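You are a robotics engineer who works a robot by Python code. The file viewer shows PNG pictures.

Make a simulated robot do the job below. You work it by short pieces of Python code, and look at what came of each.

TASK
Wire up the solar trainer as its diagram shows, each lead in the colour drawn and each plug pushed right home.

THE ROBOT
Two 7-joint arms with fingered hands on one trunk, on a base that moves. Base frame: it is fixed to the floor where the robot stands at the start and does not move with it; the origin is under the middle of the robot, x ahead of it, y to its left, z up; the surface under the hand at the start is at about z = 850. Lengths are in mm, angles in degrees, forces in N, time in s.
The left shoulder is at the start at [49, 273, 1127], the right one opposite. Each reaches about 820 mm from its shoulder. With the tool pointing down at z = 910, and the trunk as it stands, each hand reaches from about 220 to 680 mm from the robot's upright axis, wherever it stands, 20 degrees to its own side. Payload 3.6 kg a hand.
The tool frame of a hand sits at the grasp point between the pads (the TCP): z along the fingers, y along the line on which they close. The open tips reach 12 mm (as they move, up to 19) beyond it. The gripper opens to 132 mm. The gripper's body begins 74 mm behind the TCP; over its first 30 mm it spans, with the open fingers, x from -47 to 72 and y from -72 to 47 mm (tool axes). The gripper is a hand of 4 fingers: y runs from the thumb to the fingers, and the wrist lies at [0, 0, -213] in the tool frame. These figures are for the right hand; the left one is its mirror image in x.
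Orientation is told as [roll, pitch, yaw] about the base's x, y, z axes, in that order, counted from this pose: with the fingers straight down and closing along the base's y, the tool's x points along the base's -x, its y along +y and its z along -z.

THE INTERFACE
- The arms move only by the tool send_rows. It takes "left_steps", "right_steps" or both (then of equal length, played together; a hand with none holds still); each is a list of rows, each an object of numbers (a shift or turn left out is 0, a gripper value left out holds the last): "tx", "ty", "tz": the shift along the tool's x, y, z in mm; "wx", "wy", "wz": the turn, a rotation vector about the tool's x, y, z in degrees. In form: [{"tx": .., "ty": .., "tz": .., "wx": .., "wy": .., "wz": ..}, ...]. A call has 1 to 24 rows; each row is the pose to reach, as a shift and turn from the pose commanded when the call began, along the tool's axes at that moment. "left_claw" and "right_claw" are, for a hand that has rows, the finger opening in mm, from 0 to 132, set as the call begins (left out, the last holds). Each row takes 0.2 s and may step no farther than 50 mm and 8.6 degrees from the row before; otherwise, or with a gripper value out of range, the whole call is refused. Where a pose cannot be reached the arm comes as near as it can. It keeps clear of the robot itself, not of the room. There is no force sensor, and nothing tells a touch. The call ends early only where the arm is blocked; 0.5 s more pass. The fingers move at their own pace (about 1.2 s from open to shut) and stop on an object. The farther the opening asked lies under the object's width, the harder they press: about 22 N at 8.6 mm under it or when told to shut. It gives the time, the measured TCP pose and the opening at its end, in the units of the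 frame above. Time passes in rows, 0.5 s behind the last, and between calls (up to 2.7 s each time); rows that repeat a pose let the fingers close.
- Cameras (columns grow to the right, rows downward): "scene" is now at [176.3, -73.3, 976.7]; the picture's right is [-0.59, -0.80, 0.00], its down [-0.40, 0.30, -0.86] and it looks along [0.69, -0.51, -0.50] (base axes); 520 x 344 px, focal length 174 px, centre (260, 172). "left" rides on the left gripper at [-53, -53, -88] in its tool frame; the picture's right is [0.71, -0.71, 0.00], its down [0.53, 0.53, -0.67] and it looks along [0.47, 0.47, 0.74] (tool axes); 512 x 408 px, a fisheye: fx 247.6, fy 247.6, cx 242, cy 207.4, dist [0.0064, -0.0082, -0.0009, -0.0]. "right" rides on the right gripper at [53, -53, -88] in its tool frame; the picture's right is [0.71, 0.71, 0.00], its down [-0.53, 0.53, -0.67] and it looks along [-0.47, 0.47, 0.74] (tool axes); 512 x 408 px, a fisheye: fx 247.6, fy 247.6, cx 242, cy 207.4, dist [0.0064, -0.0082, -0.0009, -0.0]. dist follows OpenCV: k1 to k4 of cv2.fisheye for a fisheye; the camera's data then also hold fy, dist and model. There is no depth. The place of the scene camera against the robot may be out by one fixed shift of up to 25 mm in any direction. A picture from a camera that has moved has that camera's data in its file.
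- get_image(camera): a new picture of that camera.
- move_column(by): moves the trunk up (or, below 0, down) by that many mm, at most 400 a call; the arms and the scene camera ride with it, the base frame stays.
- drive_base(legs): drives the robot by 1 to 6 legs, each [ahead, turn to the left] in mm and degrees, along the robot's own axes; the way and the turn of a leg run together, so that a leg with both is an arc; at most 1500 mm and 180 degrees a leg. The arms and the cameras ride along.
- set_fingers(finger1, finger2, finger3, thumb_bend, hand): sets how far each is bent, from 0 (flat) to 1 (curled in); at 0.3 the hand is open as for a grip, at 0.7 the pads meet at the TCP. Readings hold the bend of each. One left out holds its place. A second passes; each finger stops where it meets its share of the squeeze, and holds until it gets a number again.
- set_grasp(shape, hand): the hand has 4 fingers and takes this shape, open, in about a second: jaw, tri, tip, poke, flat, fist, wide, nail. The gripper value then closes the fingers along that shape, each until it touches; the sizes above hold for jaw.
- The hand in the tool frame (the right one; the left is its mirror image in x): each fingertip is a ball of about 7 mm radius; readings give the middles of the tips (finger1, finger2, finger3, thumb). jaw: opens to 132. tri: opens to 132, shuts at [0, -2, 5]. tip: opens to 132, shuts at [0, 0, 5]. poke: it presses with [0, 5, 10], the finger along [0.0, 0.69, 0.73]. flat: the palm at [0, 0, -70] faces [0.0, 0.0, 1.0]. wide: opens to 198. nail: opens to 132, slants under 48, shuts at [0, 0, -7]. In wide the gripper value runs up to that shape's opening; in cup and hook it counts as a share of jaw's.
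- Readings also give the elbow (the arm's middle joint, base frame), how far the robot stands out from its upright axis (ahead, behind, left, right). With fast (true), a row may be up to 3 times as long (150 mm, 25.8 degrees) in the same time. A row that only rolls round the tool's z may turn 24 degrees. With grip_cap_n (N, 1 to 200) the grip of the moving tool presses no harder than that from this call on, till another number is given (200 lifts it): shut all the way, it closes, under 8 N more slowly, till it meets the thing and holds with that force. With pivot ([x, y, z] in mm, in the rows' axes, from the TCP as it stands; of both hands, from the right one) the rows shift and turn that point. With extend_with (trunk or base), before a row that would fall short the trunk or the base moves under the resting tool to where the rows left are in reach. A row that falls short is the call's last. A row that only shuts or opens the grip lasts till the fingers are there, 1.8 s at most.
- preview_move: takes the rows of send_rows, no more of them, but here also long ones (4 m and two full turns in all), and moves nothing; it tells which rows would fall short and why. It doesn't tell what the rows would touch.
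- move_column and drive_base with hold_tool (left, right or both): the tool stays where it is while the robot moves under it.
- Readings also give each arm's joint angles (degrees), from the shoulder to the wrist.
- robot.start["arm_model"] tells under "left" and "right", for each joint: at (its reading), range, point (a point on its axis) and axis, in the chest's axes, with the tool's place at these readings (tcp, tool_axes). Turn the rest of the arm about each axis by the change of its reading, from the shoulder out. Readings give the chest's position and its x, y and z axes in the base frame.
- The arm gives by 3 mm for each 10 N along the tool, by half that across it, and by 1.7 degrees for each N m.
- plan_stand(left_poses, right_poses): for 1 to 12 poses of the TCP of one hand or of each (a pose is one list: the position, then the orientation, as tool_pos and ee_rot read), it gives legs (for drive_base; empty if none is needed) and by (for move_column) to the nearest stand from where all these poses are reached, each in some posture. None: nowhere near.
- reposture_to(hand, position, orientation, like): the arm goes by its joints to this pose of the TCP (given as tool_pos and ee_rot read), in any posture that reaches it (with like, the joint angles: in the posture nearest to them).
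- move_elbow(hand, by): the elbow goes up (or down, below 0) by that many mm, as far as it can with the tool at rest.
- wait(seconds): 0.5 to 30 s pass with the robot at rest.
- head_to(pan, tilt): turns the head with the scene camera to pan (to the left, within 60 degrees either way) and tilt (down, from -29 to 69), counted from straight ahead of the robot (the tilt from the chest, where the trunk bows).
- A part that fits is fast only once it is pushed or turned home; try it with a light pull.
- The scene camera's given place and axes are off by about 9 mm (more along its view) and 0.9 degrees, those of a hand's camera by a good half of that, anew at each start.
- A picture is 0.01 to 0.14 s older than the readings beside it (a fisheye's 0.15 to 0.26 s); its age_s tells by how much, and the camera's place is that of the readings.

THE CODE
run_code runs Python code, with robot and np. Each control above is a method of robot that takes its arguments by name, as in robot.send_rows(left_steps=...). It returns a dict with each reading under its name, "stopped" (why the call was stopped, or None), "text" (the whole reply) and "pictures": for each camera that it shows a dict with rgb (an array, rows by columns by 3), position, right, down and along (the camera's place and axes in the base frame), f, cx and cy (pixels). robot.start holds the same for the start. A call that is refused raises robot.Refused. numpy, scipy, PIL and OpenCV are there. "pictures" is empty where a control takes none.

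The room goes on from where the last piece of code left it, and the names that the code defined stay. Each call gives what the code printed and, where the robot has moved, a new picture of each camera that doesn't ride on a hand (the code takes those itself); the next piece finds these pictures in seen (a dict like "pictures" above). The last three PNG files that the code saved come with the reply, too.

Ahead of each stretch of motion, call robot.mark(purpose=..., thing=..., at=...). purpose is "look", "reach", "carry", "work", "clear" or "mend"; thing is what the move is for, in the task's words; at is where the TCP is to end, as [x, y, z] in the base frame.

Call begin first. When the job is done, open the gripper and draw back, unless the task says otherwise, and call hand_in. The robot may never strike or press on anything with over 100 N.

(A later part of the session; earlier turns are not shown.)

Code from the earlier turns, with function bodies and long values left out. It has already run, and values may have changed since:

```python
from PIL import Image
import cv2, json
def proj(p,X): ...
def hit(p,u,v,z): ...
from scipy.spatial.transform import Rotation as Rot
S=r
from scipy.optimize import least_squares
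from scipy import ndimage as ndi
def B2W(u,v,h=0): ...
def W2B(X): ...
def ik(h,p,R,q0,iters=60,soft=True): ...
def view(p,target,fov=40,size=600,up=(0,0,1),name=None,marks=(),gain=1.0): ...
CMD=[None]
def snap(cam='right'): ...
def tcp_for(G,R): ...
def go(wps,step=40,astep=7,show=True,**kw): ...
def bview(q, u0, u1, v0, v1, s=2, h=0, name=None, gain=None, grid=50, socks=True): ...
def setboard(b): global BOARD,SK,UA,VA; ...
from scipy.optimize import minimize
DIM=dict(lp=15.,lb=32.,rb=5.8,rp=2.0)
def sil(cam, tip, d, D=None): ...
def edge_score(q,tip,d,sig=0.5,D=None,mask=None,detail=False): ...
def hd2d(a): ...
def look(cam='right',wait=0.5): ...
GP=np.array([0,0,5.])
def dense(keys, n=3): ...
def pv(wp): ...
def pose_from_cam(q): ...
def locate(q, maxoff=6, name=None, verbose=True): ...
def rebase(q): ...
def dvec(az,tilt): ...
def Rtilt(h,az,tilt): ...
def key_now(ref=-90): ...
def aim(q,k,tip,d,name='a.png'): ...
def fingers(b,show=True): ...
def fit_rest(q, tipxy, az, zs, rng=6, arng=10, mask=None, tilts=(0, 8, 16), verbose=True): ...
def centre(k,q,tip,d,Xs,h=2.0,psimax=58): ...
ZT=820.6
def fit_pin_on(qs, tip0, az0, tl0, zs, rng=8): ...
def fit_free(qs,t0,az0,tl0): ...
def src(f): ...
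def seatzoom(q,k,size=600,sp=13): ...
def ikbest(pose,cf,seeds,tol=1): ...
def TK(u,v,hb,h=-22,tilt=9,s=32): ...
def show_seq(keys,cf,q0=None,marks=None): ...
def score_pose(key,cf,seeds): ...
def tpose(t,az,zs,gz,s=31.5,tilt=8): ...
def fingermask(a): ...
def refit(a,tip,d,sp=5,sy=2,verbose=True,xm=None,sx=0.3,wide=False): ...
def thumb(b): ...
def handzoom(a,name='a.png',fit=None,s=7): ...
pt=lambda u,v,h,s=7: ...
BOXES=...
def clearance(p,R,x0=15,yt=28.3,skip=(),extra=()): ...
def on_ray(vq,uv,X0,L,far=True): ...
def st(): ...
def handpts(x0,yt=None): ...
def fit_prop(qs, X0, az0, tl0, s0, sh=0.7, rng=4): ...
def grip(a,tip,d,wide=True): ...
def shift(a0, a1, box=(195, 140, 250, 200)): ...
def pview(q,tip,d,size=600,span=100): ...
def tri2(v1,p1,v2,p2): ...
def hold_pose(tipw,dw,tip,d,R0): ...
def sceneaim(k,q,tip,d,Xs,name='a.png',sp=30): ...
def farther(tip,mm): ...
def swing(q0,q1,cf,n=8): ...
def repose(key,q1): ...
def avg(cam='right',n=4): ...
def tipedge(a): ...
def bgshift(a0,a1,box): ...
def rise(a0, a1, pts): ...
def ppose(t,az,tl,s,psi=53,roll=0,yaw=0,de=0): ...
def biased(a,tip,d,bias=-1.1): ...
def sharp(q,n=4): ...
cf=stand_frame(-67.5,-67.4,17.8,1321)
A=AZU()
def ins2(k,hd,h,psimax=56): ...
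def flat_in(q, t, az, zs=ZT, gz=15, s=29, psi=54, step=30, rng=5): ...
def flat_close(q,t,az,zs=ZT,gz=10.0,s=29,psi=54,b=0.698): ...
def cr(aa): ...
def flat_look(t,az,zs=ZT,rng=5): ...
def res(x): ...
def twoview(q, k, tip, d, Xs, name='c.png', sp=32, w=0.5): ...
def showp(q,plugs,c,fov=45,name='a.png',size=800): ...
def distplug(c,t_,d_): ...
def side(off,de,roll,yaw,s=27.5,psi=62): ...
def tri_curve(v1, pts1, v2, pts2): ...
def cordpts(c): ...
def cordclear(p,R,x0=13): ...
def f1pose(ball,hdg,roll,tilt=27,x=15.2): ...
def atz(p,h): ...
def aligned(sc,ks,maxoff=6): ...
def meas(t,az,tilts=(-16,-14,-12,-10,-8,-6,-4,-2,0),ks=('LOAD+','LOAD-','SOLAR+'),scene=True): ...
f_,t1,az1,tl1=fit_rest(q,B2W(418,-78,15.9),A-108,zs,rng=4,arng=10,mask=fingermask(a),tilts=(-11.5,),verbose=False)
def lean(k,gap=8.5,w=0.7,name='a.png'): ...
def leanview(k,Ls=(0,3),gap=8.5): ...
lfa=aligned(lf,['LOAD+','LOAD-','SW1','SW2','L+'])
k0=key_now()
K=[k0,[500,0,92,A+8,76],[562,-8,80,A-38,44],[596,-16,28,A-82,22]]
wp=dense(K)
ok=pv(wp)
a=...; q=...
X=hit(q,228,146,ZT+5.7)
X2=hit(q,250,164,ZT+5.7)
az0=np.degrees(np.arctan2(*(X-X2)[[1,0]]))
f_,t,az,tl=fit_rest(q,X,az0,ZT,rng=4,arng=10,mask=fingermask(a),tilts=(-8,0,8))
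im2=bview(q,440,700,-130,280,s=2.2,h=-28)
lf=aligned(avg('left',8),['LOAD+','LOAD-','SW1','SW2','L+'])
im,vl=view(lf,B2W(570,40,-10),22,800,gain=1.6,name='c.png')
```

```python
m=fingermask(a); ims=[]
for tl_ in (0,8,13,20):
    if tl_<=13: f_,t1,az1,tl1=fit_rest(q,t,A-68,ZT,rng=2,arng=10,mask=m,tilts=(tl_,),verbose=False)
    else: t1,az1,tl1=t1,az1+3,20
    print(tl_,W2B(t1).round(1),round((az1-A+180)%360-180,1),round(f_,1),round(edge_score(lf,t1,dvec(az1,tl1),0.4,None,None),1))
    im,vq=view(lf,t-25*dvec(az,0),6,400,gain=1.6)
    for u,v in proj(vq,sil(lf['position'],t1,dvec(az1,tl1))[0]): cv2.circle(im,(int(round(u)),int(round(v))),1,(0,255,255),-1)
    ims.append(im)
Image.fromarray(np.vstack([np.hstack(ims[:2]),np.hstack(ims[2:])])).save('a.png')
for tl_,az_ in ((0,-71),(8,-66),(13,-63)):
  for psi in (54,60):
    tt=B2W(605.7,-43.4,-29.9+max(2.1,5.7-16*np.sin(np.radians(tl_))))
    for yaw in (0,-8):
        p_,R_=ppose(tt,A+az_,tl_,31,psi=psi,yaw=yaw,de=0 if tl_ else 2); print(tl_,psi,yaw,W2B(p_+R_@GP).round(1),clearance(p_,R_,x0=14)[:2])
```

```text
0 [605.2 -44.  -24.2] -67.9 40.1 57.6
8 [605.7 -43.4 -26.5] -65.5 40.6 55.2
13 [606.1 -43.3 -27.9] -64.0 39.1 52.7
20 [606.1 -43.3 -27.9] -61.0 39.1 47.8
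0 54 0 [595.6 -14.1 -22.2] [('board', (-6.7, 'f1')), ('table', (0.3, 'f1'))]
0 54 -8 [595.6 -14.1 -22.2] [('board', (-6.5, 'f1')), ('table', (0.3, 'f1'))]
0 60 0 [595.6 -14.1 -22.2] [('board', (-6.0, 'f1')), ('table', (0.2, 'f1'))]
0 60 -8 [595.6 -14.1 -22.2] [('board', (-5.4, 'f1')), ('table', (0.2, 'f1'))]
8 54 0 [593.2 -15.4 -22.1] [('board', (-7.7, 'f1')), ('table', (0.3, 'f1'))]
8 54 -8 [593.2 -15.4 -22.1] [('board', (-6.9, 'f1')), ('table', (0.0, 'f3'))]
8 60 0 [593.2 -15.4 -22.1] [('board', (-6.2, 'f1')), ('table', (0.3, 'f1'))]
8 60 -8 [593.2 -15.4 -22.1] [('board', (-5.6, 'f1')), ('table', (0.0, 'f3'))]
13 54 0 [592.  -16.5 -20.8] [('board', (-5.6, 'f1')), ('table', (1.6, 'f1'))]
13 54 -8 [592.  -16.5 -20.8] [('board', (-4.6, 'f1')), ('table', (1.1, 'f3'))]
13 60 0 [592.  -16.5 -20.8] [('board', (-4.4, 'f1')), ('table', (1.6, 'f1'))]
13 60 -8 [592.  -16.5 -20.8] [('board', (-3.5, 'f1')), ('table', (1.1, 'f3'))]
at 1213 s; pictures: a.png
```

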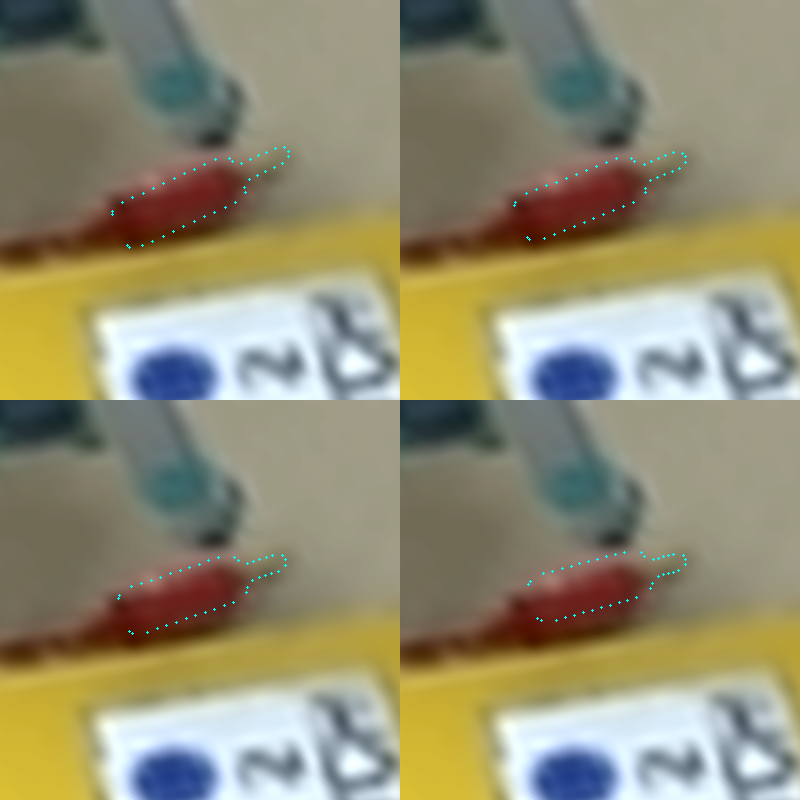

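```python
print(S['right_fingertips']); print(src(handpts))
f_,t,az,tl=fit_rest(q,t,A-68,ZT,rng=2,arng=10,mask=m,tilts=(0,),verbose=False)
def side_pose(t,az,s,psi,roll,x0,gap=13.3,h1=10.5,yaw=0):
    # f1's tip beside the plug at height h1 over the table
    p_,R_=ppose(t,az,0,s,psi=psi,roll=roll,yaw=yaw); n=np.cross(dvec(az,0),[0,0,1.]); n*=np.sign(n@R_[:,0])
    f1=t-s*dvec(az,0)+gap*n; f1[2]=ZT+h1; return f1-R_@np.array([x0,0,5.5]),R_
for roll in (-8,0,8):
  for x0 in (19.5,25):
    for yaw in (0,-8):
      p_,R_=side_pose(t,az,24,60,roll,x0,yaw=yaw); print(roll,x0,yaw,W2B(p_+R_@GP).round(1),'f3 h',round((p_+R_@[-x0,0,5.5])[2]-ZT,1),clearance(p_,R_,x0=x0)[:2])
```

```text
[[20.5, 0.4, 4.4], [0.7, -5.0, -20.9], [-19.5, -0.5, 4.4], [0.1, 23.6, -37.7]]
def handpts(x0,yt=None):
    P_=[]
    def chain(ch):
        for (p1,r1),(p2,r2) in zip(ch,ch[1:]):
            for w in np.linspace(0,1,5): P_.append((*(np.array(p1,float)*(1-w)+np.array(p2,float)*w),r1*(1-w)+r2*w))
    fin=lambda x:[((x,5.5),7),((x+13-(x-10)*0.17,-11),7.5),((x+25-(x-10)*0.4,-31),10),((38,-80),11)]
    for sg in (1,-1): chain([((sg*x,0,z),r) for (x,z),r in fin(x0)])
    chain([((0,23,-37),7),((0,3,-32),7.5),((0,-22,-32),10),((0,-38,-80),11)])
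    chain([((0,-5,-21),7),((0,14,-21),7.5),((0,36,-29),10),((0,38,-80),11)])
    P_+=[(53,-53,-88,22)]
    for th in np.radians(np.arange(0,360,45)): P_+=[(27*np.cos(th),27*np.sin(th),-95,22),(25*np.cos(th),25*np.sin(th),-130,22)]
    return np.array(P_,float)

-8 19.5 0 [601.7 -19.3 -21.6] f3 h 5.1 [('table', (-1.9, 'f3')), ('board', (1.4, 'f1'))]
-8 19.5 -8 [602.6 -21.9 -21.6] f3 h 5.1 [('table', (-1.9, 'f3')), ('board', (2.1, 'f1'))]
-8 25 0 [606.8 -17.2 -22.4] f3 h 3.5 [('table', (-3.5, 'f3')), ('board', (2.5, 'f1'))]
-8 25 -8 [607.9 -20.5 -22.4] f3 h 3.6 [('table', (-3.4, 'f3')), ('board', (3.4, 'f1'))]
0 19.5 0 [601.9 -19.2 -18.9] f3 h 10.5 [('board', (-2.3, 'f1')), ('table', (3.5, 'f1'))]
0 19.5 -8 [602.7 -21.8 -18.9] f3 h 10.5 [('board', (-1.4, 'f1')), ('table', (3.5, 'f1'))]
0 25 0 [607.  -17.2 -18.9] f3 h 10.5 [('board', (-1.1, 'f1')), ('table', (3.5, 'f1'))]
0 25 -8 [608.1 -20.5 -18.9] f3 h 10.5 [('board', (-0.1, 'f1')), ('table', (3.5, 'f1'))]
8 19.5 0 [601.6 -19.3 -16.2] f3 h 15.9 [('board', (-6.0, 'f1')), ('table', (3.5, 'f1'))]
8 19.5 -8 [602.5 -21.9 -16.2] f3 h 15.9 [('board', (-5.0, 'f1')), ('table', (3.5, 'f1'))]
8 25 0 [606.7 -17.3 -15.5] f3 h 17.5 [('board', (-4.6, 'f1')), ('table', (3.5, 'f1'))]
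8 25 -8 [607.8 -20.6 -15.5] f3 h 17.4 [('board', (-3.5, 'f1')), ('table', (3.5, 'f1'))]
at 1213 s; pictures: none, as the robot has not moved
```

```python
def f1pose(P,h1,hdw,tilt,x0=20.3,z0=4.6):
    R_=Rtilt('right',hdw,tilt); f1=np.r_[P[:2],ZT+h1]; return f1-R_@np.array([x0,0,z0]),R_
dv=dvec(az,0); n=np.cross(dv,[0,0,1.]); print('n',(n@UA).round(2),(n@VA).round(2))
for hb in (-90,-98,-106):
  for tilt in (25,33):
    p_,R_=f1pose(t-25*dv+14.5*n,10,A+hb,tilt); f3=p_+R_@[-19.5,0,4.6]
    print(hb,tilt,W2B(p_+R_@GP).round(1),'f3 off the axis',round((f3-t)@n,1),clearance(p_,R_,x0=20)[:2])
```

```text
n -0.93 -0.38
-90 25 [602.7 -26.5 -20.2] f3 off the axis -22.4 [('board', (-0.0, 'f1')), ('table', (2.2, 'f1'))]
-90 33 [602.7 -26.5 -20.2] f3 off the axis -22.4 [('board', (-1.3, 'f1')), ('table', (2.2, 'f1'))]
-98 25 [602.5 -29.3 -20.2] f3 off the axis -19.9 [('board', (1.5, 'f1')), ('table', (2.2, 'f1'))]
-98 33 [602.5 -29.4 -20.2] f3 off the axis -19.9 [('board', (0.6, 'f1')), ('table', (2.2, 'f1'))]
-106 25 [601.9 -32.1 -20.2] f3 off the axis -16.8 [('table', (2.2, 'f1')), ('board', (3.3, 'f1'))]
-106 33 [601.9 -32.1 -20.2] f3 off the axis -16.8 [('table', (2.2, 'f1')), ('board', (3.0, 'f1'))]
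at 1213 s; pictures: none, as the robot has not moved
```

```python
for hb in (-85,-95,-105):
  for tilt in (5,15,25):
    out=[]
    for s_,g_,h1 in ((25,13.5,11),(20,13.5,11),(20,12.8,12.5)):
        p_,R_=f1pose(t-s_*dv+g_*n,h1,A+hb,tilt); out.append(dict(clearance(p_,R_,x0=20))['board'][0])
    print(hb,tilt,out)
H=handpts(20); p_,R_=f1pose(t-20*dv+13.5*n,11,A-95,15); X=p_+H[:,:3]@R_.T; print(np.array([np.r_[W2B(x),r] for x,r in zip(X[:12],H[:12,3])]).round(1))
```

```text
-85 5 [2.3, 3.9, 5.2]
-85 15 [1.5, 3.1, 4.5]
-85 25 [0.4, 2.1, 3.4]
-95 5 [2.6, 4.2, 5.6]
-95 15 [2.5, 4.2, 5.5]
-95 25 [2.1, 3.7, 5.1]
-105 5 [3.3, 4.9, 6.3]
-105 15 [3.9, 5.6, 6.9]
-105 25 [4.3, 5.9, 7.2]
[[585.5 -30.8 -19.7   7. ]
 [582.8 -29.5 -15.7   7.1]
 [580.  -28.2 -11.8   7.2]
 [577.3 -26.9  -7.8   7.4]
 [574.6 -25.6  -3.8   7.5]
 [574.6 -25.6  -3.8   7.5]
 [572.3 -24.1   1.    8.1]
 [570.  -22.6   5.9   8.8]
 [567.7 -21.1  10.7   9.4]
 [565.4 -19.6  15.5  10. ]
 [565.4 -19.6  15.5  10. ]
 [566.4 -16.5  27.4  10.2]]
at 1213 s; pictures: none, as the robot has not moved
```

```python
rebase(q)
w1=f1pose(t-21*dv+11*n,27,A-92,15); print(clearance(*w1,x0=20)); pv([w1])
go([w1],step=20)
a=look(); q=locate(sharp(a)); m=fingermask(a)
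f_,t,az,tl=fit_rest(q,t,az,ZT,rng=3,arng=5,mask=m,tilts=(-6,0,4,8,13))
print(W2B(t).round(1),(az-A+180)%360-180,tl)
showp(q,[(t,az,tl)],t-25*dvec(az,tl),fov=35,name='a.png',size=600)
im,vq=view(q,B2W(575,-15,-10),60,700,gain=1.5)
for v in range(-70,40,6):
    x,y=proj(vq,B2W(558.5,v,0)); cv2.circle(im,(int(x),int(y)),2,(0,255,0),-1)
Image.fromarray(im).save('b.png')
```

```text
[('board', (14.1, 'f1')), ('table', (19.1, 'f1')), ('dusk', (59.9, 'f1'))]
  preview 4 rows: every row is in reach
t 1213.8 stop None pos [115.2, -562.4, 851.6] [-15.2, 0.2, -106.4] q [33.4, 97.9, -121.2, 112.0, 78.7, -12.6, 52.5] elb [175.8, -613.4, 1345.0] chest [-62.6, -67.5, 1320.0] [-67.5, -67.3, 17.8]
  meas-cmd [ 0.7 -0.7 -0.4] [0.2 0.1 0.2]
located by 2 sockets: shift [-0.1  0.6  0.2] rot [ 0.    0.04 -0.02] rms 0.02
  fit by tilt [(-6, 29.1), (0, 30.0), (4, 29.7), (8, 30.2), (13, 29.9)]
[605.7 -43.7 -26.5] -65.35393831583644 8
at 1214 s; pictures: scene, a.png, b.png
```

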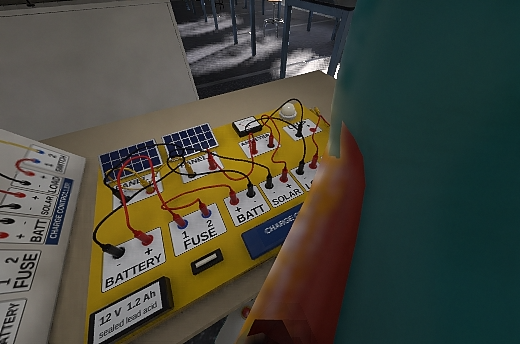

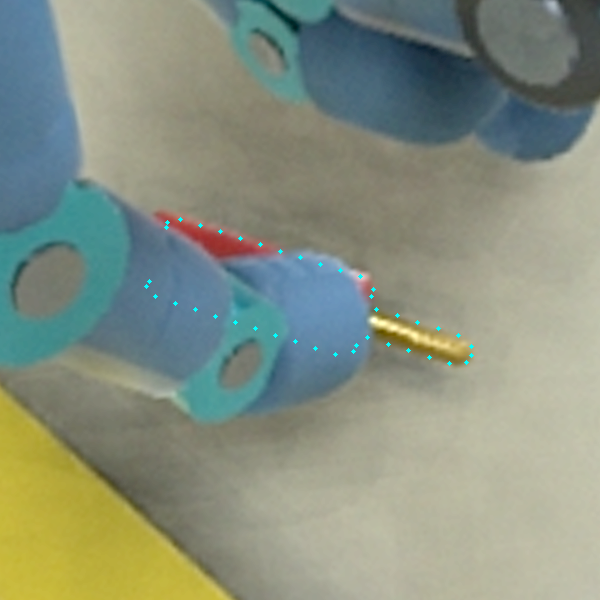

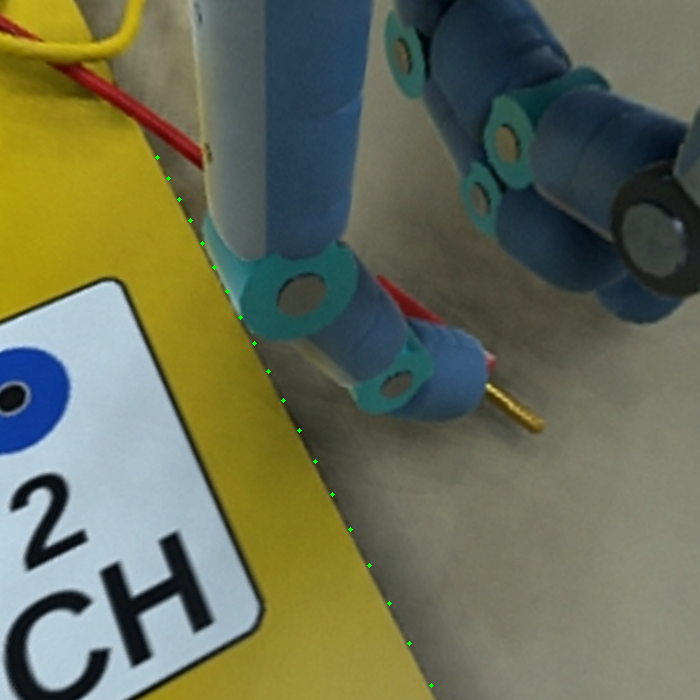

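```python
rebase(q); t=B2W(605.4,-43.8,-24.5); az=A-66.5; dv=dvec(az,0); n=np.cross(dv,[0,0,1.]); P0=t-22*dv+13.3*n; sw=hd2d(A+34)
w2=f1pose(P0,11.5,A-92,15); w3=f1pose(P0+9*sw,10,A-86,16); w4=f1pose(P0+20*sw,10,A-70,20)
for w in (w2,w3,w4): print(W2B(w[0]+w[1]@GP).round(1),clearance(*w,x0=20)[:2])
pv([w2,w3,w4])
robot.mark(purpose='reach',thing='second plug of the red lead: sweep it clear of the board side',at=[float(x) for x in w4[0].round()])
go([w2,w3,w4],step=7,astep=6)
a=look(); q=locate(sharp(a)); m=fingermask(a)
Image.fromarray(cv2.resize(np.clip(q['rgb']*1.3,0,255).astype(np.uint8),None,fx=2,fy=2,interpolation=cv2.INTER_CUBIC)).save('b.png')
lf=aligned(avg('left',8),['LOAD+','LOAD-','SW1','SW2','L+']); im,vl=view(lf,B2W(590,10,-15),12,700,gain=1.6,name='c.png')
```

```text
[604.7 -29.7 -18.7] [('board', (3.4, 'f1')), ('table', (3.6, 'f1'))]
[612.2 -22.6 -20.2] [('table', (2.1, 'f1')), ('board', (8.0, 'f1'))]
[620.1 -10.9 -20.2] [('table', (2.2, 'f1')), ('board', (13.3, 'f1'))]
  preview 5 rows: every row is in reach
t 1216.4 stop None pos [128.3, -580.5, 834.4] [-20.1, -0.3, -84.5] q [35.0, 92.7, -118.9, 106.2, 81.8, -23.5, 31.9] elb [192.7, -605.8, 1321.6] chest [-63.0, -67.5, 1320.2] [-67.5, -67.4, 17.8]
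  meas-cmd [-1.5 -2.3 -0.5] [-0.3  0.1  0.1]
located by 2 sockets: shift [-0.6  0.3 -0. ] rot [ 0.01 -0.    0.  ] rms 0.01
LOAD+ [ 0.4 -0.3  0. ]
LOAD- [-0.2 -0.9  0. ]
SW1 [-0.3 -0.9  0. ]
SW2 [-0.4 -0.9  0. ]
L+ [ 0.1 -1.3  0. ]
at 1217 s; pictures: scene, b.png, c.png
```

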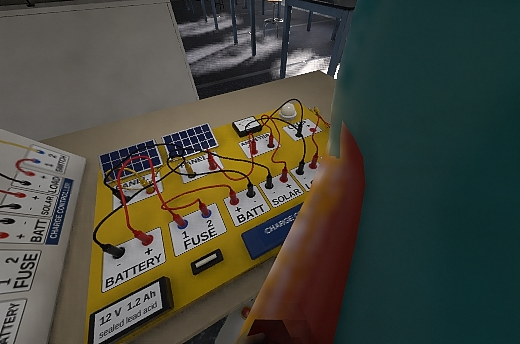

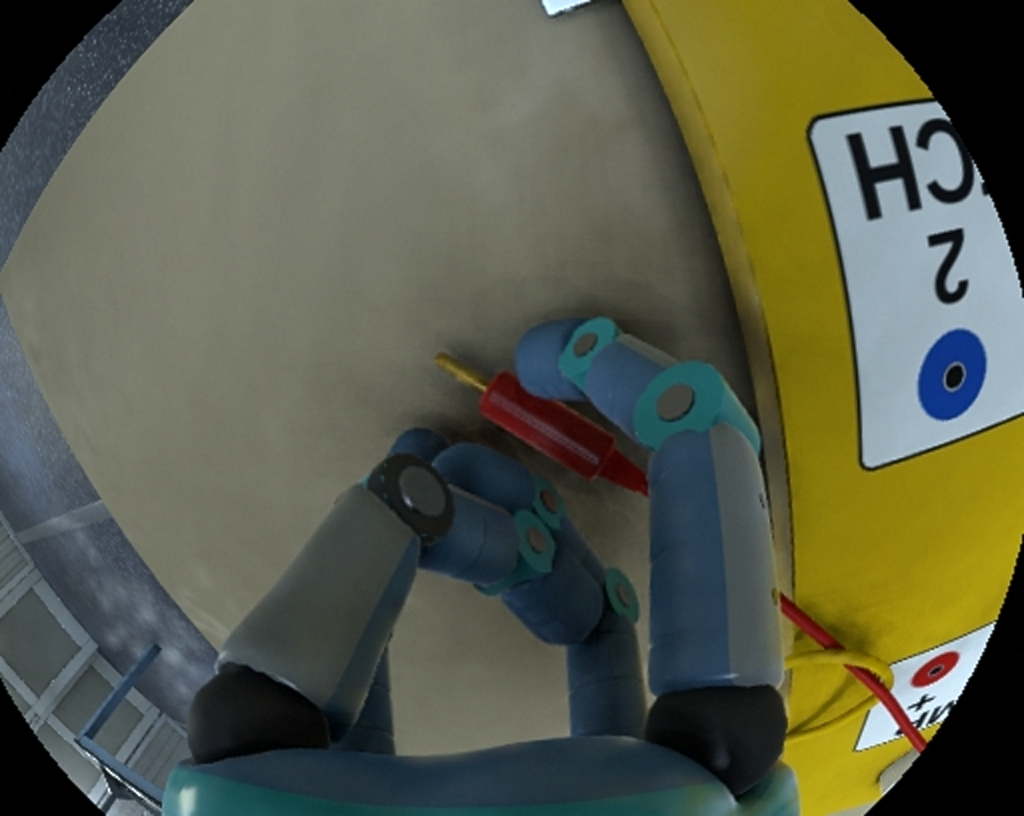

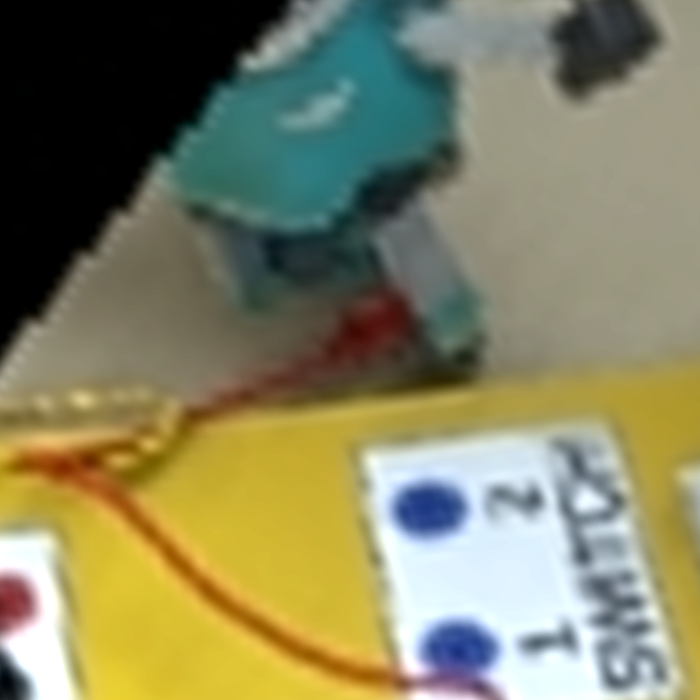

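```python
X=hit(q,218,178,ZT+4.5); X2=hit(q,300,227,ZT+7); az0=np.degrees(np.arctan2(*(X-X2)[[1,0]])); print(W2B(X).round(1),az0-A)
f_,t,az,tl=fit_rest(q,X,az0,ZT,rng=3,arng=10,mask=m,tilts=(-6,-3,0,3,6,9,13))
print(W2B(t).round(1),(az-A+180)%360-180,tl)
showp(q,[(t,az,tl)],t-25*dvec(az,tl),fov=38,name='a.png',size=800)
```

```text
[628.7 -26.7 -25.4] -49.44518855190674
  fit by tilt [(-6, 49.2), (-3, 48.3), (0, 47.2), (3, 47.0), (6, 48.3), (9, 48.8), (13, 49.5)]
[629.5 -25.1 -27.9] -45.24565968990649 13
at 1217 s; pictures: a.png
```

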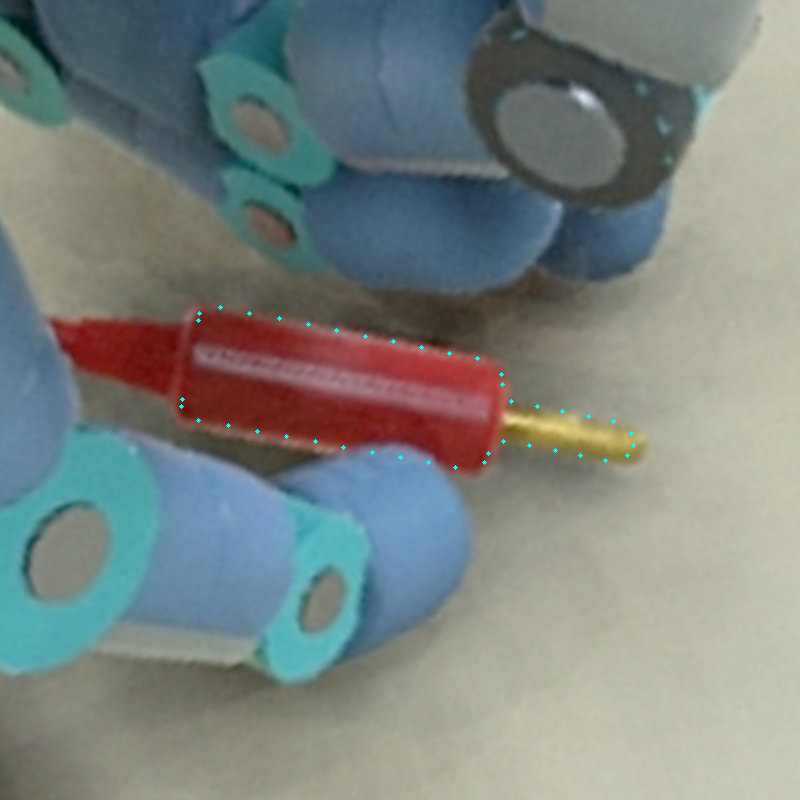

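```python
def outline(q,t,az,tl,ss=np.arange(19,44,1.5),mask=None,col='red',show=None):
    # sub-pixel side edges of the body, then the axis (tangent planes) and the ends
    d=dvec(az,tl); cam=q['position']; img=q['rgb'].astype(np.float32); pts=[]
    lum=img[...,1] if col=='red' else img[...,2]
    for s in ss:
        c=t-s*d; w=np.cross(d,c-cam); w/=np.linalg.norm(w)
        for sg in (1,-1):
            r=np.linspace(3.6,8.0,45); uv=proj(q,c+sg*r[:,None]*w)
            if mask is not None and ndi.map_coordinates(mask.astype(np.float32),[uv[:,1],uv[:,0]],order=1).max()>0.3: continue
            pr=ndi.map_coordinates(lum,[uv[:,1],uv[:,0]],order=3); g=np.gradient(ndi.gaussian_filter1d(pr,2)); i=g[3:-3].argmax()+3
            if pr[min(44,i+8)]-pr[max(0,i-8)]<12: continue
            j=np.arange(max(0,i-5),min(45,i+6)); ww=np.clip(g[j]-0.4*g[i],0,None); re=(r[j]*ww).sum()/ww.sum()
            P=c+sg*re*w; pts.append((s,sg,(P-cam)/np.linalg.norm(P-cam),re))
    return pts
def axisfit(q,pts,t,az,tl,rb=None):
    cam=q['position']; d0=dvec(az,tl); c0=t-31*d0; n0=np.cross(d0,[0,0,1.]); n0/=np.linalg.norm(n0); rb=rb or DIM['rb']
    def res(x):
        d=dvec(x[2],x[3]); c=c0+x[0]*n0+[0,0,x[1]]; o=[]
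        for s,sg,r,re in pts:
            nn=np.cross(r,d); nn/=np.linalg.norm(nn); o.append(abs((c-cam)@nn)-rb)
        return np.array(o)
    r=least_squares(res,[0,0,az,tl],loss='soft_l1',f_scale=0.08); J=r.jac; sd=np.sqrt(np.diag(np.linalg.inv(J.T@J))*np.mean(r.fun**2))
    c=c0+r.x[0]*n0+[0,0,r.x[1]]; print('  axis at s=31',W2B(c).round(1),'over table',round(c[2]-ZT,1),'heading',round((r.x[2]-A+180)%360-180,1),'tilt',round(r.x[3],1),'sd',sd.round(1),'n',len(pts)); return c,r.x[2],r.x[3]
q8=sharp(q,10)
pts=outline(q8,t,az,tl,mask=m); print([(p[0],p[1],round(p[3],2)) for p in pts])
axisfit(q8,pts,t,az,tl)
```

```text
[(np.float64(23.5), 1, np.float64(4.98)), (np.float64(26.5), 1, np.float64(4.95)), (np.float64(29.5), 1, np.float64(4.87)), (np.float64(31.0), 1, np.float64(4.76)), (np.float64(32.5), 1, np.float64(5.06)), (np.float64(34.0), 1, np.float64(4.82)), (np.float64(35.5), 1, np.float64(4.96)), (np.float64(35.5), -1, np.float64(5.77)), (np.float64(37.0), 1, np.float64(5.05)), (np.float64(37.0), -1, np.float64(5.69)), (np.float64(38.5), 1, np.float64(4.99)), (np.float64(38.5), -1, np.float64(5.76)), (np.float64(40.0), 1, np.float64(5.11)), (np.float64(40.0), -1, np.float64(5.75)), (np.float64(41.5), 1, np.float64(5.18)), (np.float64(41.5), -1, np.float64(5.78)), (np.float64(43.0), 1, np.float64(5.32)), (np.float64(43.0), -1, np.float64(5.84))]
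  axis at s=31 [610.9  -1.1 -28.8] over table 1.1 heading -37.4 tilt 26.2 sd [1.1 1.9 6.6 9.1] n 18
at 1217 s; pictures: none, as the robot has not moved
```

```python
f_,t,az,tl=fit_rest(q,t,az,ZT,rng=2,arng=5,mask=m,tilts=(7,),verbose=False); print(W2B(t).round(1),(az-A+180)%360-180)
rebase(q); G1=t-31*dvec(az,tl); R_=Rtilt('right',az,22); p_=tcp_for(np.r_[G1[:2],ZT+11.5],R_); print(W2B(p_+R_@GP).round(1),clearance(p_,R_,x0=20))
robot.mark(purpose='reach',thing='second plug of the red lead',at=[float(x) for x in (p_-[0,0,3.5]).round()])
pm=0.5*(p_+CMD[0][0])+[0,0,1.5]+1.5*hd2d(az-90)
Rm=Rot.from_rotvec(Rot.from_matrix(R_@CMD[0][1].T).as_rotvec()*0.5).as_matrix()@CMD[0][1]
go([(pm,Rm),(p_,R_)],step=8,astep=7)
q_prev,m_prev=q8,m
a=look(); q=locate(sharp(a,8)); m=fingermask(a)
f_,t,az,tl=fit_rest(q,t,az,ZT,rng=3,arng=5,mask=m,tilts=(-6,-3,0,3,6,9,13)); print(W2B(t).round(1),(az-A+180)%360-180,tl)
fit_free([(q,m,1.0),(q_prev,m_prev,1.0)],t,az,6)
showp(q,[(t,az,tl)],t-25*dvec(az,tl),fov=38,name='a.png',size=800); print(W2B(q['position']).round(),W2B(q_prev['position']).round())
```

```text
[629.3 -26.7 -26.2] -48.90311987937778
[609.1  -3.5 -18.4] [('table', (4.0, 'f1')), ('board', (7.9, 'f1')), ('dusk', (58.6, 'f1'))]
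t 1218.4 stop None pos [141.5, -570.6, 836.5] [-21.6, -0.1, -63.8] q [37.5, 90.6, -118.0, 110.6, 63.7, -33.0, 33.0] elb [204.1, -597.6, 1313.7] chest [-62.8, -67.5, 1320.2] [-67.5, -67.4, 17.8]
  meas-cmd [ 1.7 -1.9 -0.2] [ 0.1 -0.4 -0.3]
located by 1 sockets: shift [-0.1  0.8  0.4] rot [-0.    0.03 -0.  ] rms 0.01
  fit by tilt [(-6, 51.8), (-3, 52.2), (0, 52.5), (3, 51.4), (6, 52.1), (9, 52.4), (13, 51.0)]
[629.2 -27.5 -24.2] -51.33407046380512 0
  two-view: tip [628.5 -27.  -24.4] heading -46.3 tilt 11.9 axis over table at s=32 12.0 score 101.8
[580. -53.  84.] [577. -51.  81.]
at 1219 s; pictures: scene, a.png
```

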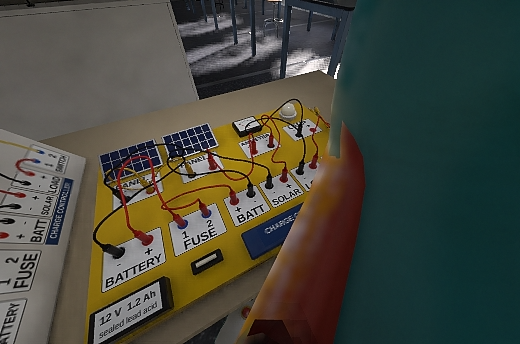

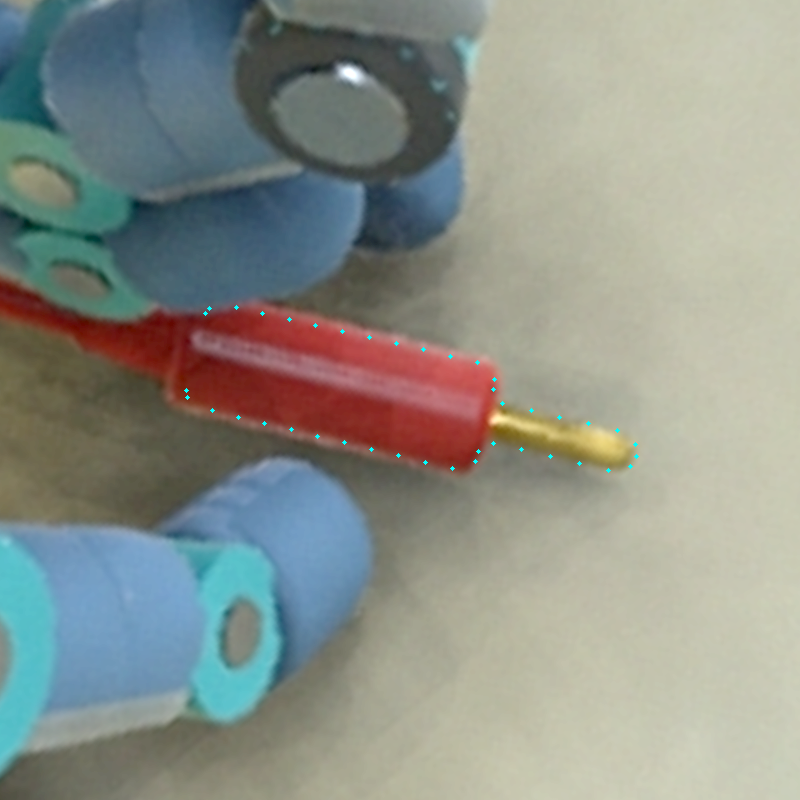

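```python
t5,az5,tl5=fit_pin_on([(q,m,1.0),(q_prev,m_prev,1.0)],t,az+5,15,ZT,rng=2)
ims=[]
for tl_ in (13,18,23):
    def pose(x): return np.r_[x[:2],ZT+2.0],dvec(x[2]*3,tl_)
    c=lambda x,s:-edge_score(q,*pose(x),s,None,m); x=np.r_[t5[:2],az5/3]
    for s in (1.0,0.4): r=minimize(c,x,args=(s,),method='Nelder-Mead',options=dict(initial_simplex=x+np.vstack([0*x,np.eye(3)]))); x=r.x
    print(tl_,W2B(pose(x)[0]).round(1),round((x[2]*3-A+180)%360-180,1),round(-r.fun,1),'left',round(edge_score(lf,*pose(x),0.4,None,None),1))
    im,vq=view(q,t-25*dvec(az,0),32,500,gain=2.0); im=(255*(im/255.)**0.7).astype(np.uint8)
    for u,v in proj(vq,sil(q['position'],*pose(x))[0]): cv2.circle(im,(int(round(u)),int(round(v))),1,(0,255,255),-1)
    ims.append(im)
Image.fromarray(np.hstack(ims)).save('a.png')
```

```text
tip [629.8 -25.  -28.4] heading -43.5 tilt 16.0 score 99.7
13 [630.  -25.7 -27.9] -45.1 51.0 left 43.8
18 [629.7 -24.6 -27.9] -40.8 50.6 left 41.6
23 [628.9 -24.3 -27.9] -40.3 49.3 left 39.0
at 1219 s; pictures: a.png
```

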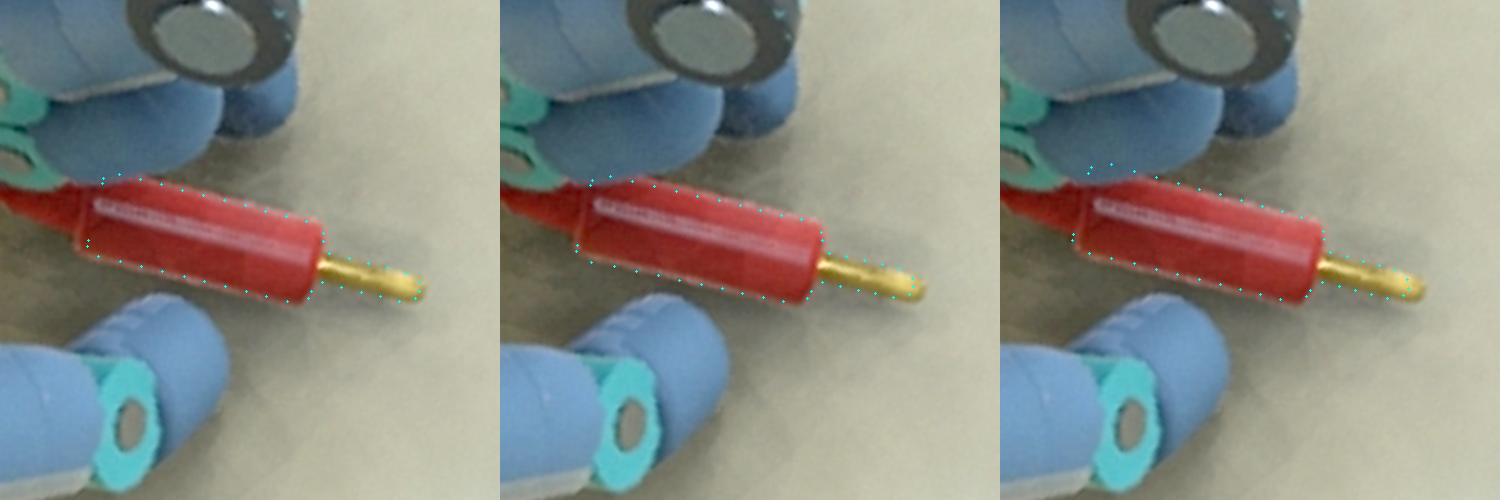

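```python
rebase(q); az=A-46; R_=Rtilt('right',az,21); p_=tcp_for(B2W(609.0,-5.4,-29.9+8.6),R_)
print(clearance(p_,R_,x0=20))
go([(p_,R_)],step=6)
qq=locate(snap('right'),verbose=False); pos,R=pose_from_cam(qq); print('G',W2B(pos+R@GP).round(1))
fingers(0.685)
a=look(); q=locate(sharp(a)); pos,R=pose_from_cam(q); print('G',W2B(pos+R@GP).round(1),tipedge(a))
tw=B2W(629.5,-26.3,-26.5); tip,d=R.T@(tw-pos),R.T@dvec(az,12); T1,D1=grip(sharp(a),tip,d,wide=True)
```

```text
[('table', (1.1, 'f1')), ('board', (7.2, 'f1')), ('dusk', (56.6, 'f1'))]
t 1219.4 stop None pos [139.9, -568.4, 833.9] [-20.9, 0.0, -60.7] q [36.7, 90.3, -117.8, 111.2, 59.6, -32.8, 33.8] elb [201.3, -599.5, 1312.8] chest [-62.9, -67.5, 1320.2] [-67.5, -67.4, 17.8]
  meas-cmd [ 2.1 -0.3  0.1] [ 0.  -0.1 -0.1]
G [608.8  -2.8 -21.7]
  tips [11.6, 0.2, 6.5] [-11.9, 0.2, 5.9]
located by 2 sockets: shift [ 0.  -0.2 -1.1] rot [ 0.01 -0.05 -0.04] rms 0.05
G [608.2  -5.1 -20.6] (242, 311)
  refit along,delta,x,psi,yaw [30.7  0.5 -0.2 61.5 -0.7] tip [ -0.5 -26.7  20.1] score 42.6
  along 30.7 offset x -0.2 dpinch 0.2 psi 62.0 tips [11.6, 0.2, 6.5] [-11.9, 0.2, 5.9] half 11.75
at 1221 s; pictures: scene, b.png
```

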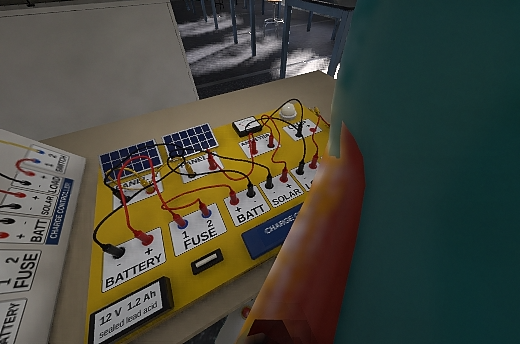

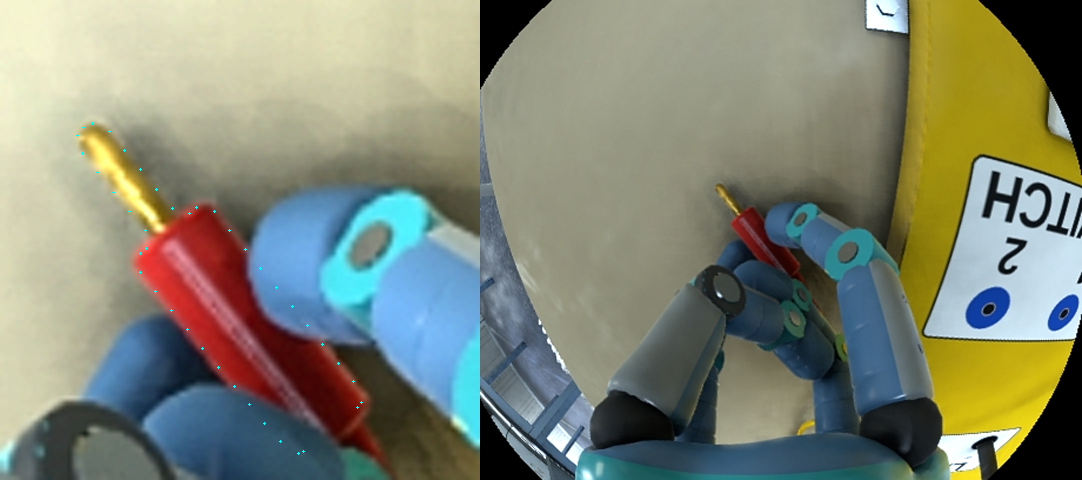

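```python
TIP,DIR=T1,D1; k='SW1'; hd=A+10
rebase(q); k0=key_now(-150); print(np.round(k0,1))
K=[k0,[607,-4,2,A-45,27],[590,-2,44,A-32,48],[535,0,62,A-6,78],[486,0,58,A+7,96]]
wp=dense(K)+[ins2(k,hd,14,57)]; show_seq(K,cf); pv(wp)
for w in wp[::2]+[wp[-1]]: print(W2B(w[0]+w[1]@GP).round(),W2B(w[0]+w[1]@TIP).round(),clearance(*w,x0=11)[:2])
robot.mark(purpose='carry',thing='red lead plug to SWITCH 1',at=[float(x) for x in wp[-1][0].round()])
go(wp[:1],step=10)
a=snap('right'); T1,D1=grip(a,TIP,DIR,wide=False); print(tipedge(a))
```

```text
[ 608.2   -5.1  -20.6 -150.8   24. ]
    [ 607   -4    2 -150   27] [  27   97 -106  116   56  -34   32] min|q6| 34 step 3 err 0 margin 28 elbow [641  45 487]
    [ 590   -2   44 -137   48] [  14  109 -100  126    1  -16   64] min|q6| 16 step 20 err 0 margin 18 elbow [655  10 545]
    [ 535    0   62 -111   78] [   3  107  -95  116 -128  -28  164] min|q6| 14 step 30 err 0 margin 8 elbow [660   8 533]
    [486   0  58 -98  96] [  29   96 -123  104 -143  -48  170] min|q6| 32 step 11 err 0 margin 2 elbow [643  42 483]
  preview 16 rows: every row is in reach
[606.  -4.  10.] [628. -24.   3.] [('board', (27.0, 'f2')), ('table', (32.8, 'f1'))]
[597.  -2.  36.] [619. -18.  23.] [('board', (40.9, 'f1')), ('table', (58.8, 'f1'))]
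[584.  -2.  48.] [606. -13.  30.] [('board', (45.0, 'f1')), ('table', (70.8, 'f1'))]
[566.  -1.  57.] [586.  -7.  34.] [('board', (49.5, 'f1')), ('dusk', (75.0, 'f1'))]
[545.  -0.  62.] [561.  -2.  35.] [('board', (54.1, 'f1')), ('dusk', (69.8, 'f1'))]
[519.   0.  62.] [530.   0.  33.] [('board', (54.2, 'f1')), ('dusk', (65.7, 'f1'))]
[486.   0.  58.] [491.   1.  28.] [('board', (50.7, 'f1')), ('LOAD+', (58.9, 'f3'))]
[470.  -1.  45.] [472.   0.  14.] [('board', (35.7, 'camera')), ('LOAD+', (41.1, 'f3'))]
t 1222.8 stop None pos [140.6, -566.0, 865.5] [-15.9, 0.1, -58.4] q [36.2, 98.4, -116.6, 118.7, 51.5, -31.1, 35.3] elb [182.9, -614.1, 1351.3] chest [-62.7, -67.5, 1320.2] [-67.5, -67.3, 17.8]
  meas-cmd [ 0.6 -0.5 -0.2] [-0.1  0.3  0.1]
  refit along,delta,x,psi,yaw [29.7 -1.6  0.1 63.6 -1.1] tip [ -0.4 -27.3  16.8] score 46.9
  along 29.7 offset x 0.1 dpinch -1.3 psi 64.0 tips [11.2, 0.0, 4.5] [-11.1, 0.3, 5.0] half 11.15
(241, 315)
at 1223 s; pictures: scene, b.png
```

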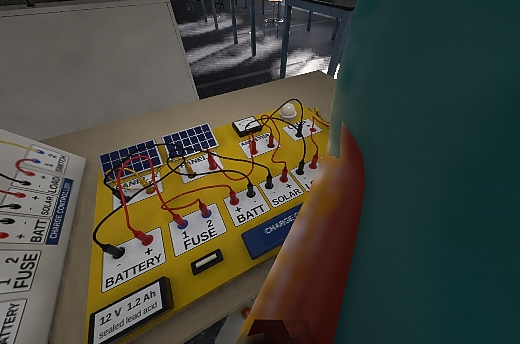

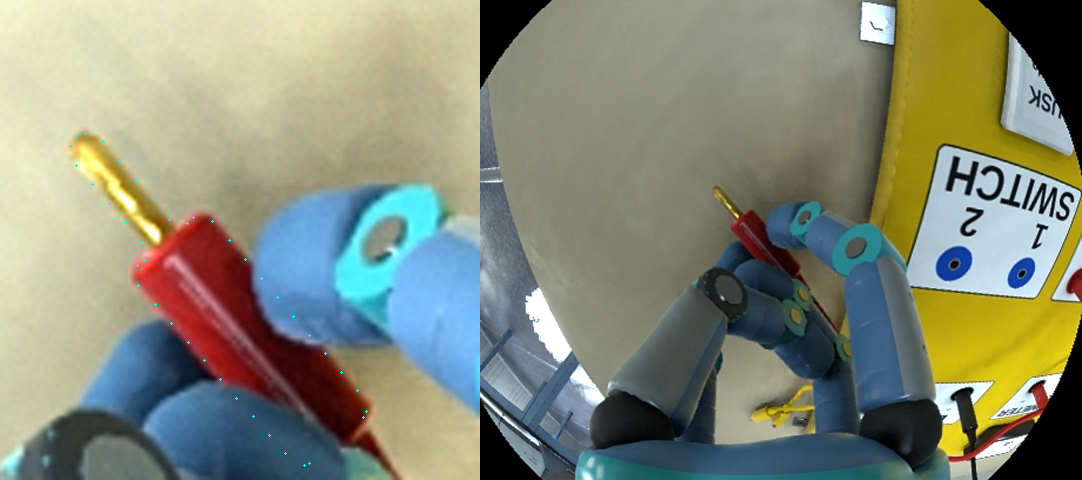

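```python
TIP=0.5*(TIP+T1); DIR=(DIR+D1)/np.linalg.norm(DIR+D1)
wp2=wp[1:-1]+[ins2(k,hd,14,58)]
if pv(wp2):
    go(wp2)
    a=look(); q=locate(sharp(a)); T1,D1=grip(sharp(a),TIP,DIR,wide=True); Xs=aim(q,k,T1,D1,'a.png')
```

```text
preview 15 rows: every row is in reach
t 1226.3 stop None pos [175.6, -439.9, 895.7] [58.1, 0.9, -4.0] q [27.2, 89.4, -120.5, 97.0, -146.3, -55.6, 172.5] elb [185.1, -609.6, 1299.9] chest [-62.7, -66.8, 1318.1] [-67.5, -67.4, 17.8]
  meas-cmd [-0.3 -0.8 -1.5] [0.1 0.1 0.5]
located by 3 sockets: shift [-0.3  0.2 -0.9] rot [ 0.03  0.01 -0.01] rms 0.01
  refit along,delta,x,psi,yaw [30.  -1.1 -0.  66.2 -0.7] tip [ -0.4 -27.9  16.1] score 53.8
  along 30.0 offset x -0.0 dpinch -1.1 psi 66.0 tips [10.7, 0.6, 3.4] [-11.1, 0.3, 5.0] half 10.9
pin - hole [-0.82 -2.27 13.4 ] lean [-0.7 -8.1]
at 1227 s; pictures: scene, b.png, a.png
```

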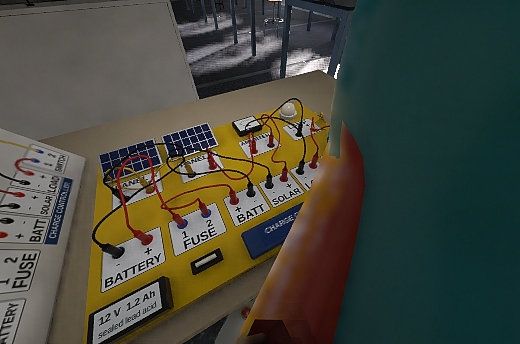

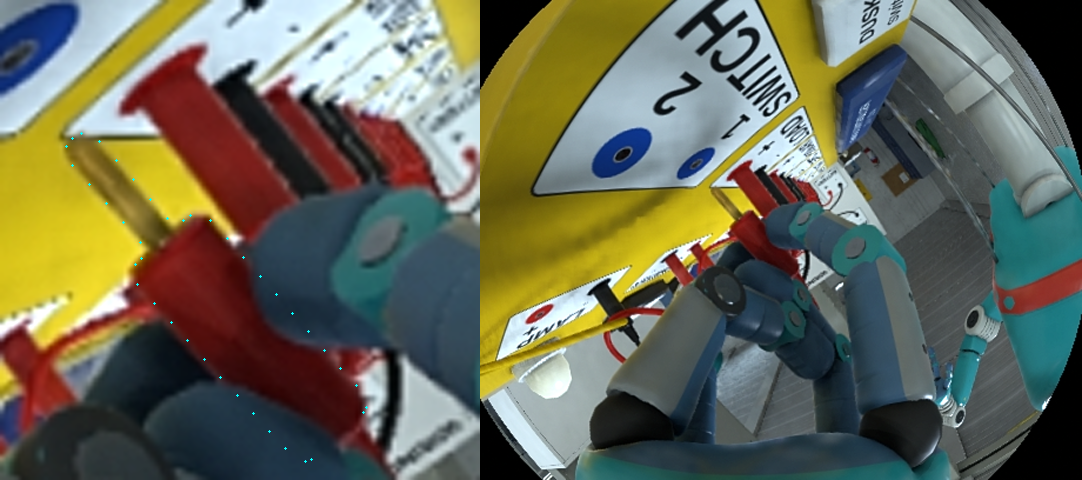

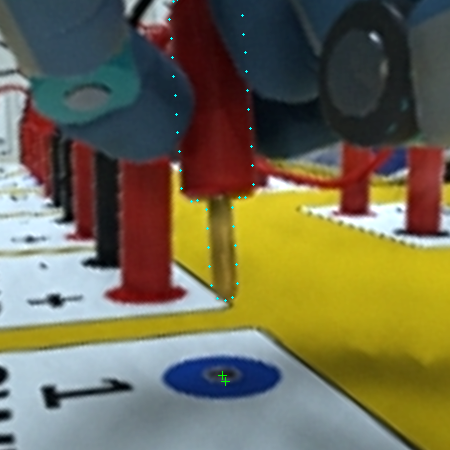

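```python
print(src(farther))
def leftview(q,k,cands,Xs,name='c.png',sp=45,n=16):
    lf=aligned(avg('left',n),[k_ for k_ in ('LOAD+','LOAD-','SW1','SW2','L+')]); pos,R=pose_from_cam(q); ims=[]
    for c in [None]+list(cands):
        im,vq=view(lf,Xs+[0,0,20],2*np.degrees(np.arctan(sp/np.linalg.norm(Xs-lf['position']))),450,gain=1.6)
        if c is not None:
            for u,v in proj(vq,sil(lf['position'],pos+R@c[0],R@c[1])[0]): cv2.circle(im,(int(round(u)),int(round(v))),1,(0,255,255),-1)
            for th in np.radians(np.arange(0,360,20)):
                u,v=proj(vq,Xs+9.4*np.array([np.cos(th),np.sin(th),0])); cv2.circle(im,(int(round(u)),int(round(v))),1,(0,255,0),-1)
            print(round(edge_score(lf,pos+R@c[0],R@c[1],0.4,None,None),1),end=' ')
        ims.append(im)
    Image.fromarray(np.hstack(ims)).save(name)
leftview(q,k,[(T1,D1),(farther(T1,3),D1)],Xs)
TIP,DIR=T1,D1
c_,C_=cf
for h_ in (0,5,10,15,20):
    p_,R_=ins2(k,A+h_,3,63); q1,e,pts=ik('right',C_.T@(p_-c_),C_.T@R_,np.array(S['right_joint angles'],float),30); print(h_,q1.round(),round(e,1),clearance(p_-[0,0,11],R_,x0=11))
```

```text
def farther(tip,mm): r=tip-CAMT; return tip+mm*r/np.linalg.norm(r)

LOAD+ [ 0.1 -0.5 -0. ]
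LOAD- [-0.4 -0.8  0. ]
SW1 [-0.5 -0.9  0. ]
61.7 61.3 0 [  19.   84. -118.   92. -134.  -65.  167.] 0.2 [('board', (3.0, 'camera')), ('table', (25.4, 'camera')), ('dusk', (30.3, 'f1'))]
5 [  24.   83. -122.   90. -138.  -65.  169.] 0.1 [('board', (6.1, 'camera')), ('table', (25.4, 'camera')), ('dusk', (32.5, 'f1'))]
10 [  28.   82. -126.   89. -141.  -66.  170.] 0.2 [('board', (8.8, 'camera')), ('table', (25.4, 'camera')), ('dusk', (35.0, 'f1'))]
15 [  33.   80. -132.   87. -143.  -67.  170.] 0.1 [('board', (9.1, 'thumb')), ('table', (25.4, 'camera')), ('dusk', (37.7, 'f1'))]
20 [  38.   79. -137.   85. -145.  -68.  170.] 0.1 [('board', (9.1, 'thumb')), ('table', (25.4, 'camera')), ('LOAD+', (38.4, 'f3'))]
at 1227 s; pictures: c.png
```

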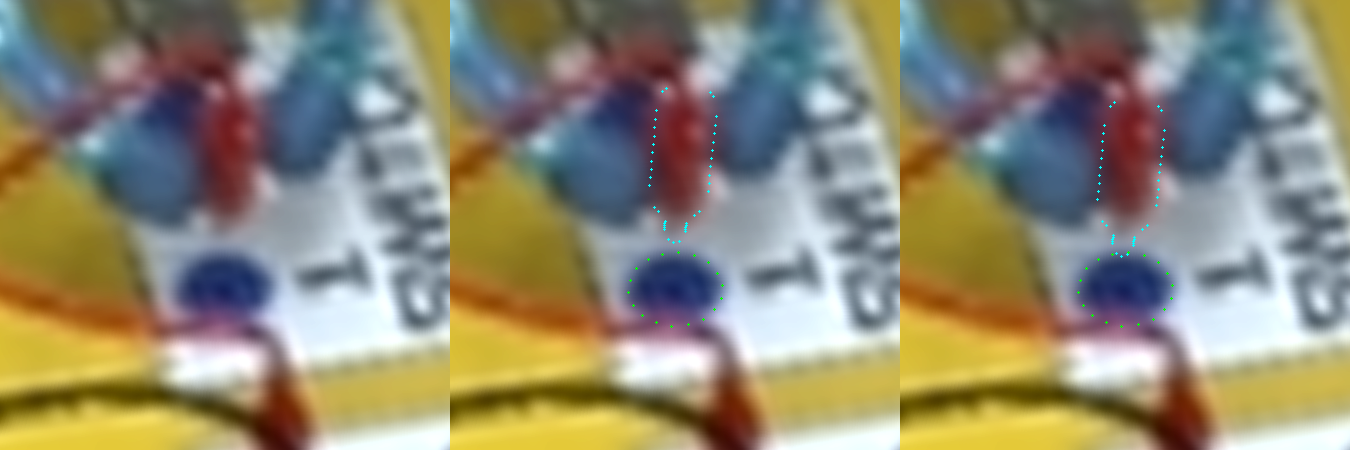

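```python
TIP=farther(T1,0.7); DIR=D1
centre(k,q,TIP,DIR,Xs,3.0,psimax=63)
a=look(); q=locate(sharp(a)); Xs=aim(q,k,TIP,DIR,'a.png')
T1,D1=grip(sharp(a,8),TIP,DIR,wide=False); print(S['right_joint angles']); pos,R=pose_from_cam(q); print((pos+R@T1-Xs).round(1),np.degrees(np.arccos(-R[2,2])))
leftview(q,k,[(T1,D1),(farther(T1,2.5),D1)],Xs)
```

```text
located by 3 sockets: shift [ 0.9 -0.8 -1.2] rot [-0.07  0.02 -0.01] rms 0.08
pin - hole [ 0.56 -0.03  2.13] lean [-0.5 -3.5]
  refit along,delta,x,psi,yaw [29.8 -0.8 -0.3 67.3 -0.4] tip [ -0.5 -27.8  15.7] score 56.4
  along 29.8 offset x -0.3 dpinch -1.4 psi 67.0 tips [10.7, 0.6, 3.4] [-11.1, 0.3, 5.0] half 10.9
[24.2, 84.4, -119.6, 89.7, -145.4, -63.3, 172.7]
[ 0.3 -1.   2.5] 62.67784462950751
LOAD+ [ 0.2 -0.4  0. ]
LOAD- [-0.4 -0.9  0. ]
SW1 [-1.8 -3.3  0. ]
L+ [ 0.4 -1.9  0. ]
56.7 57.2
at 1229 s; pictures: scene, a.png, b.png, c.png
```

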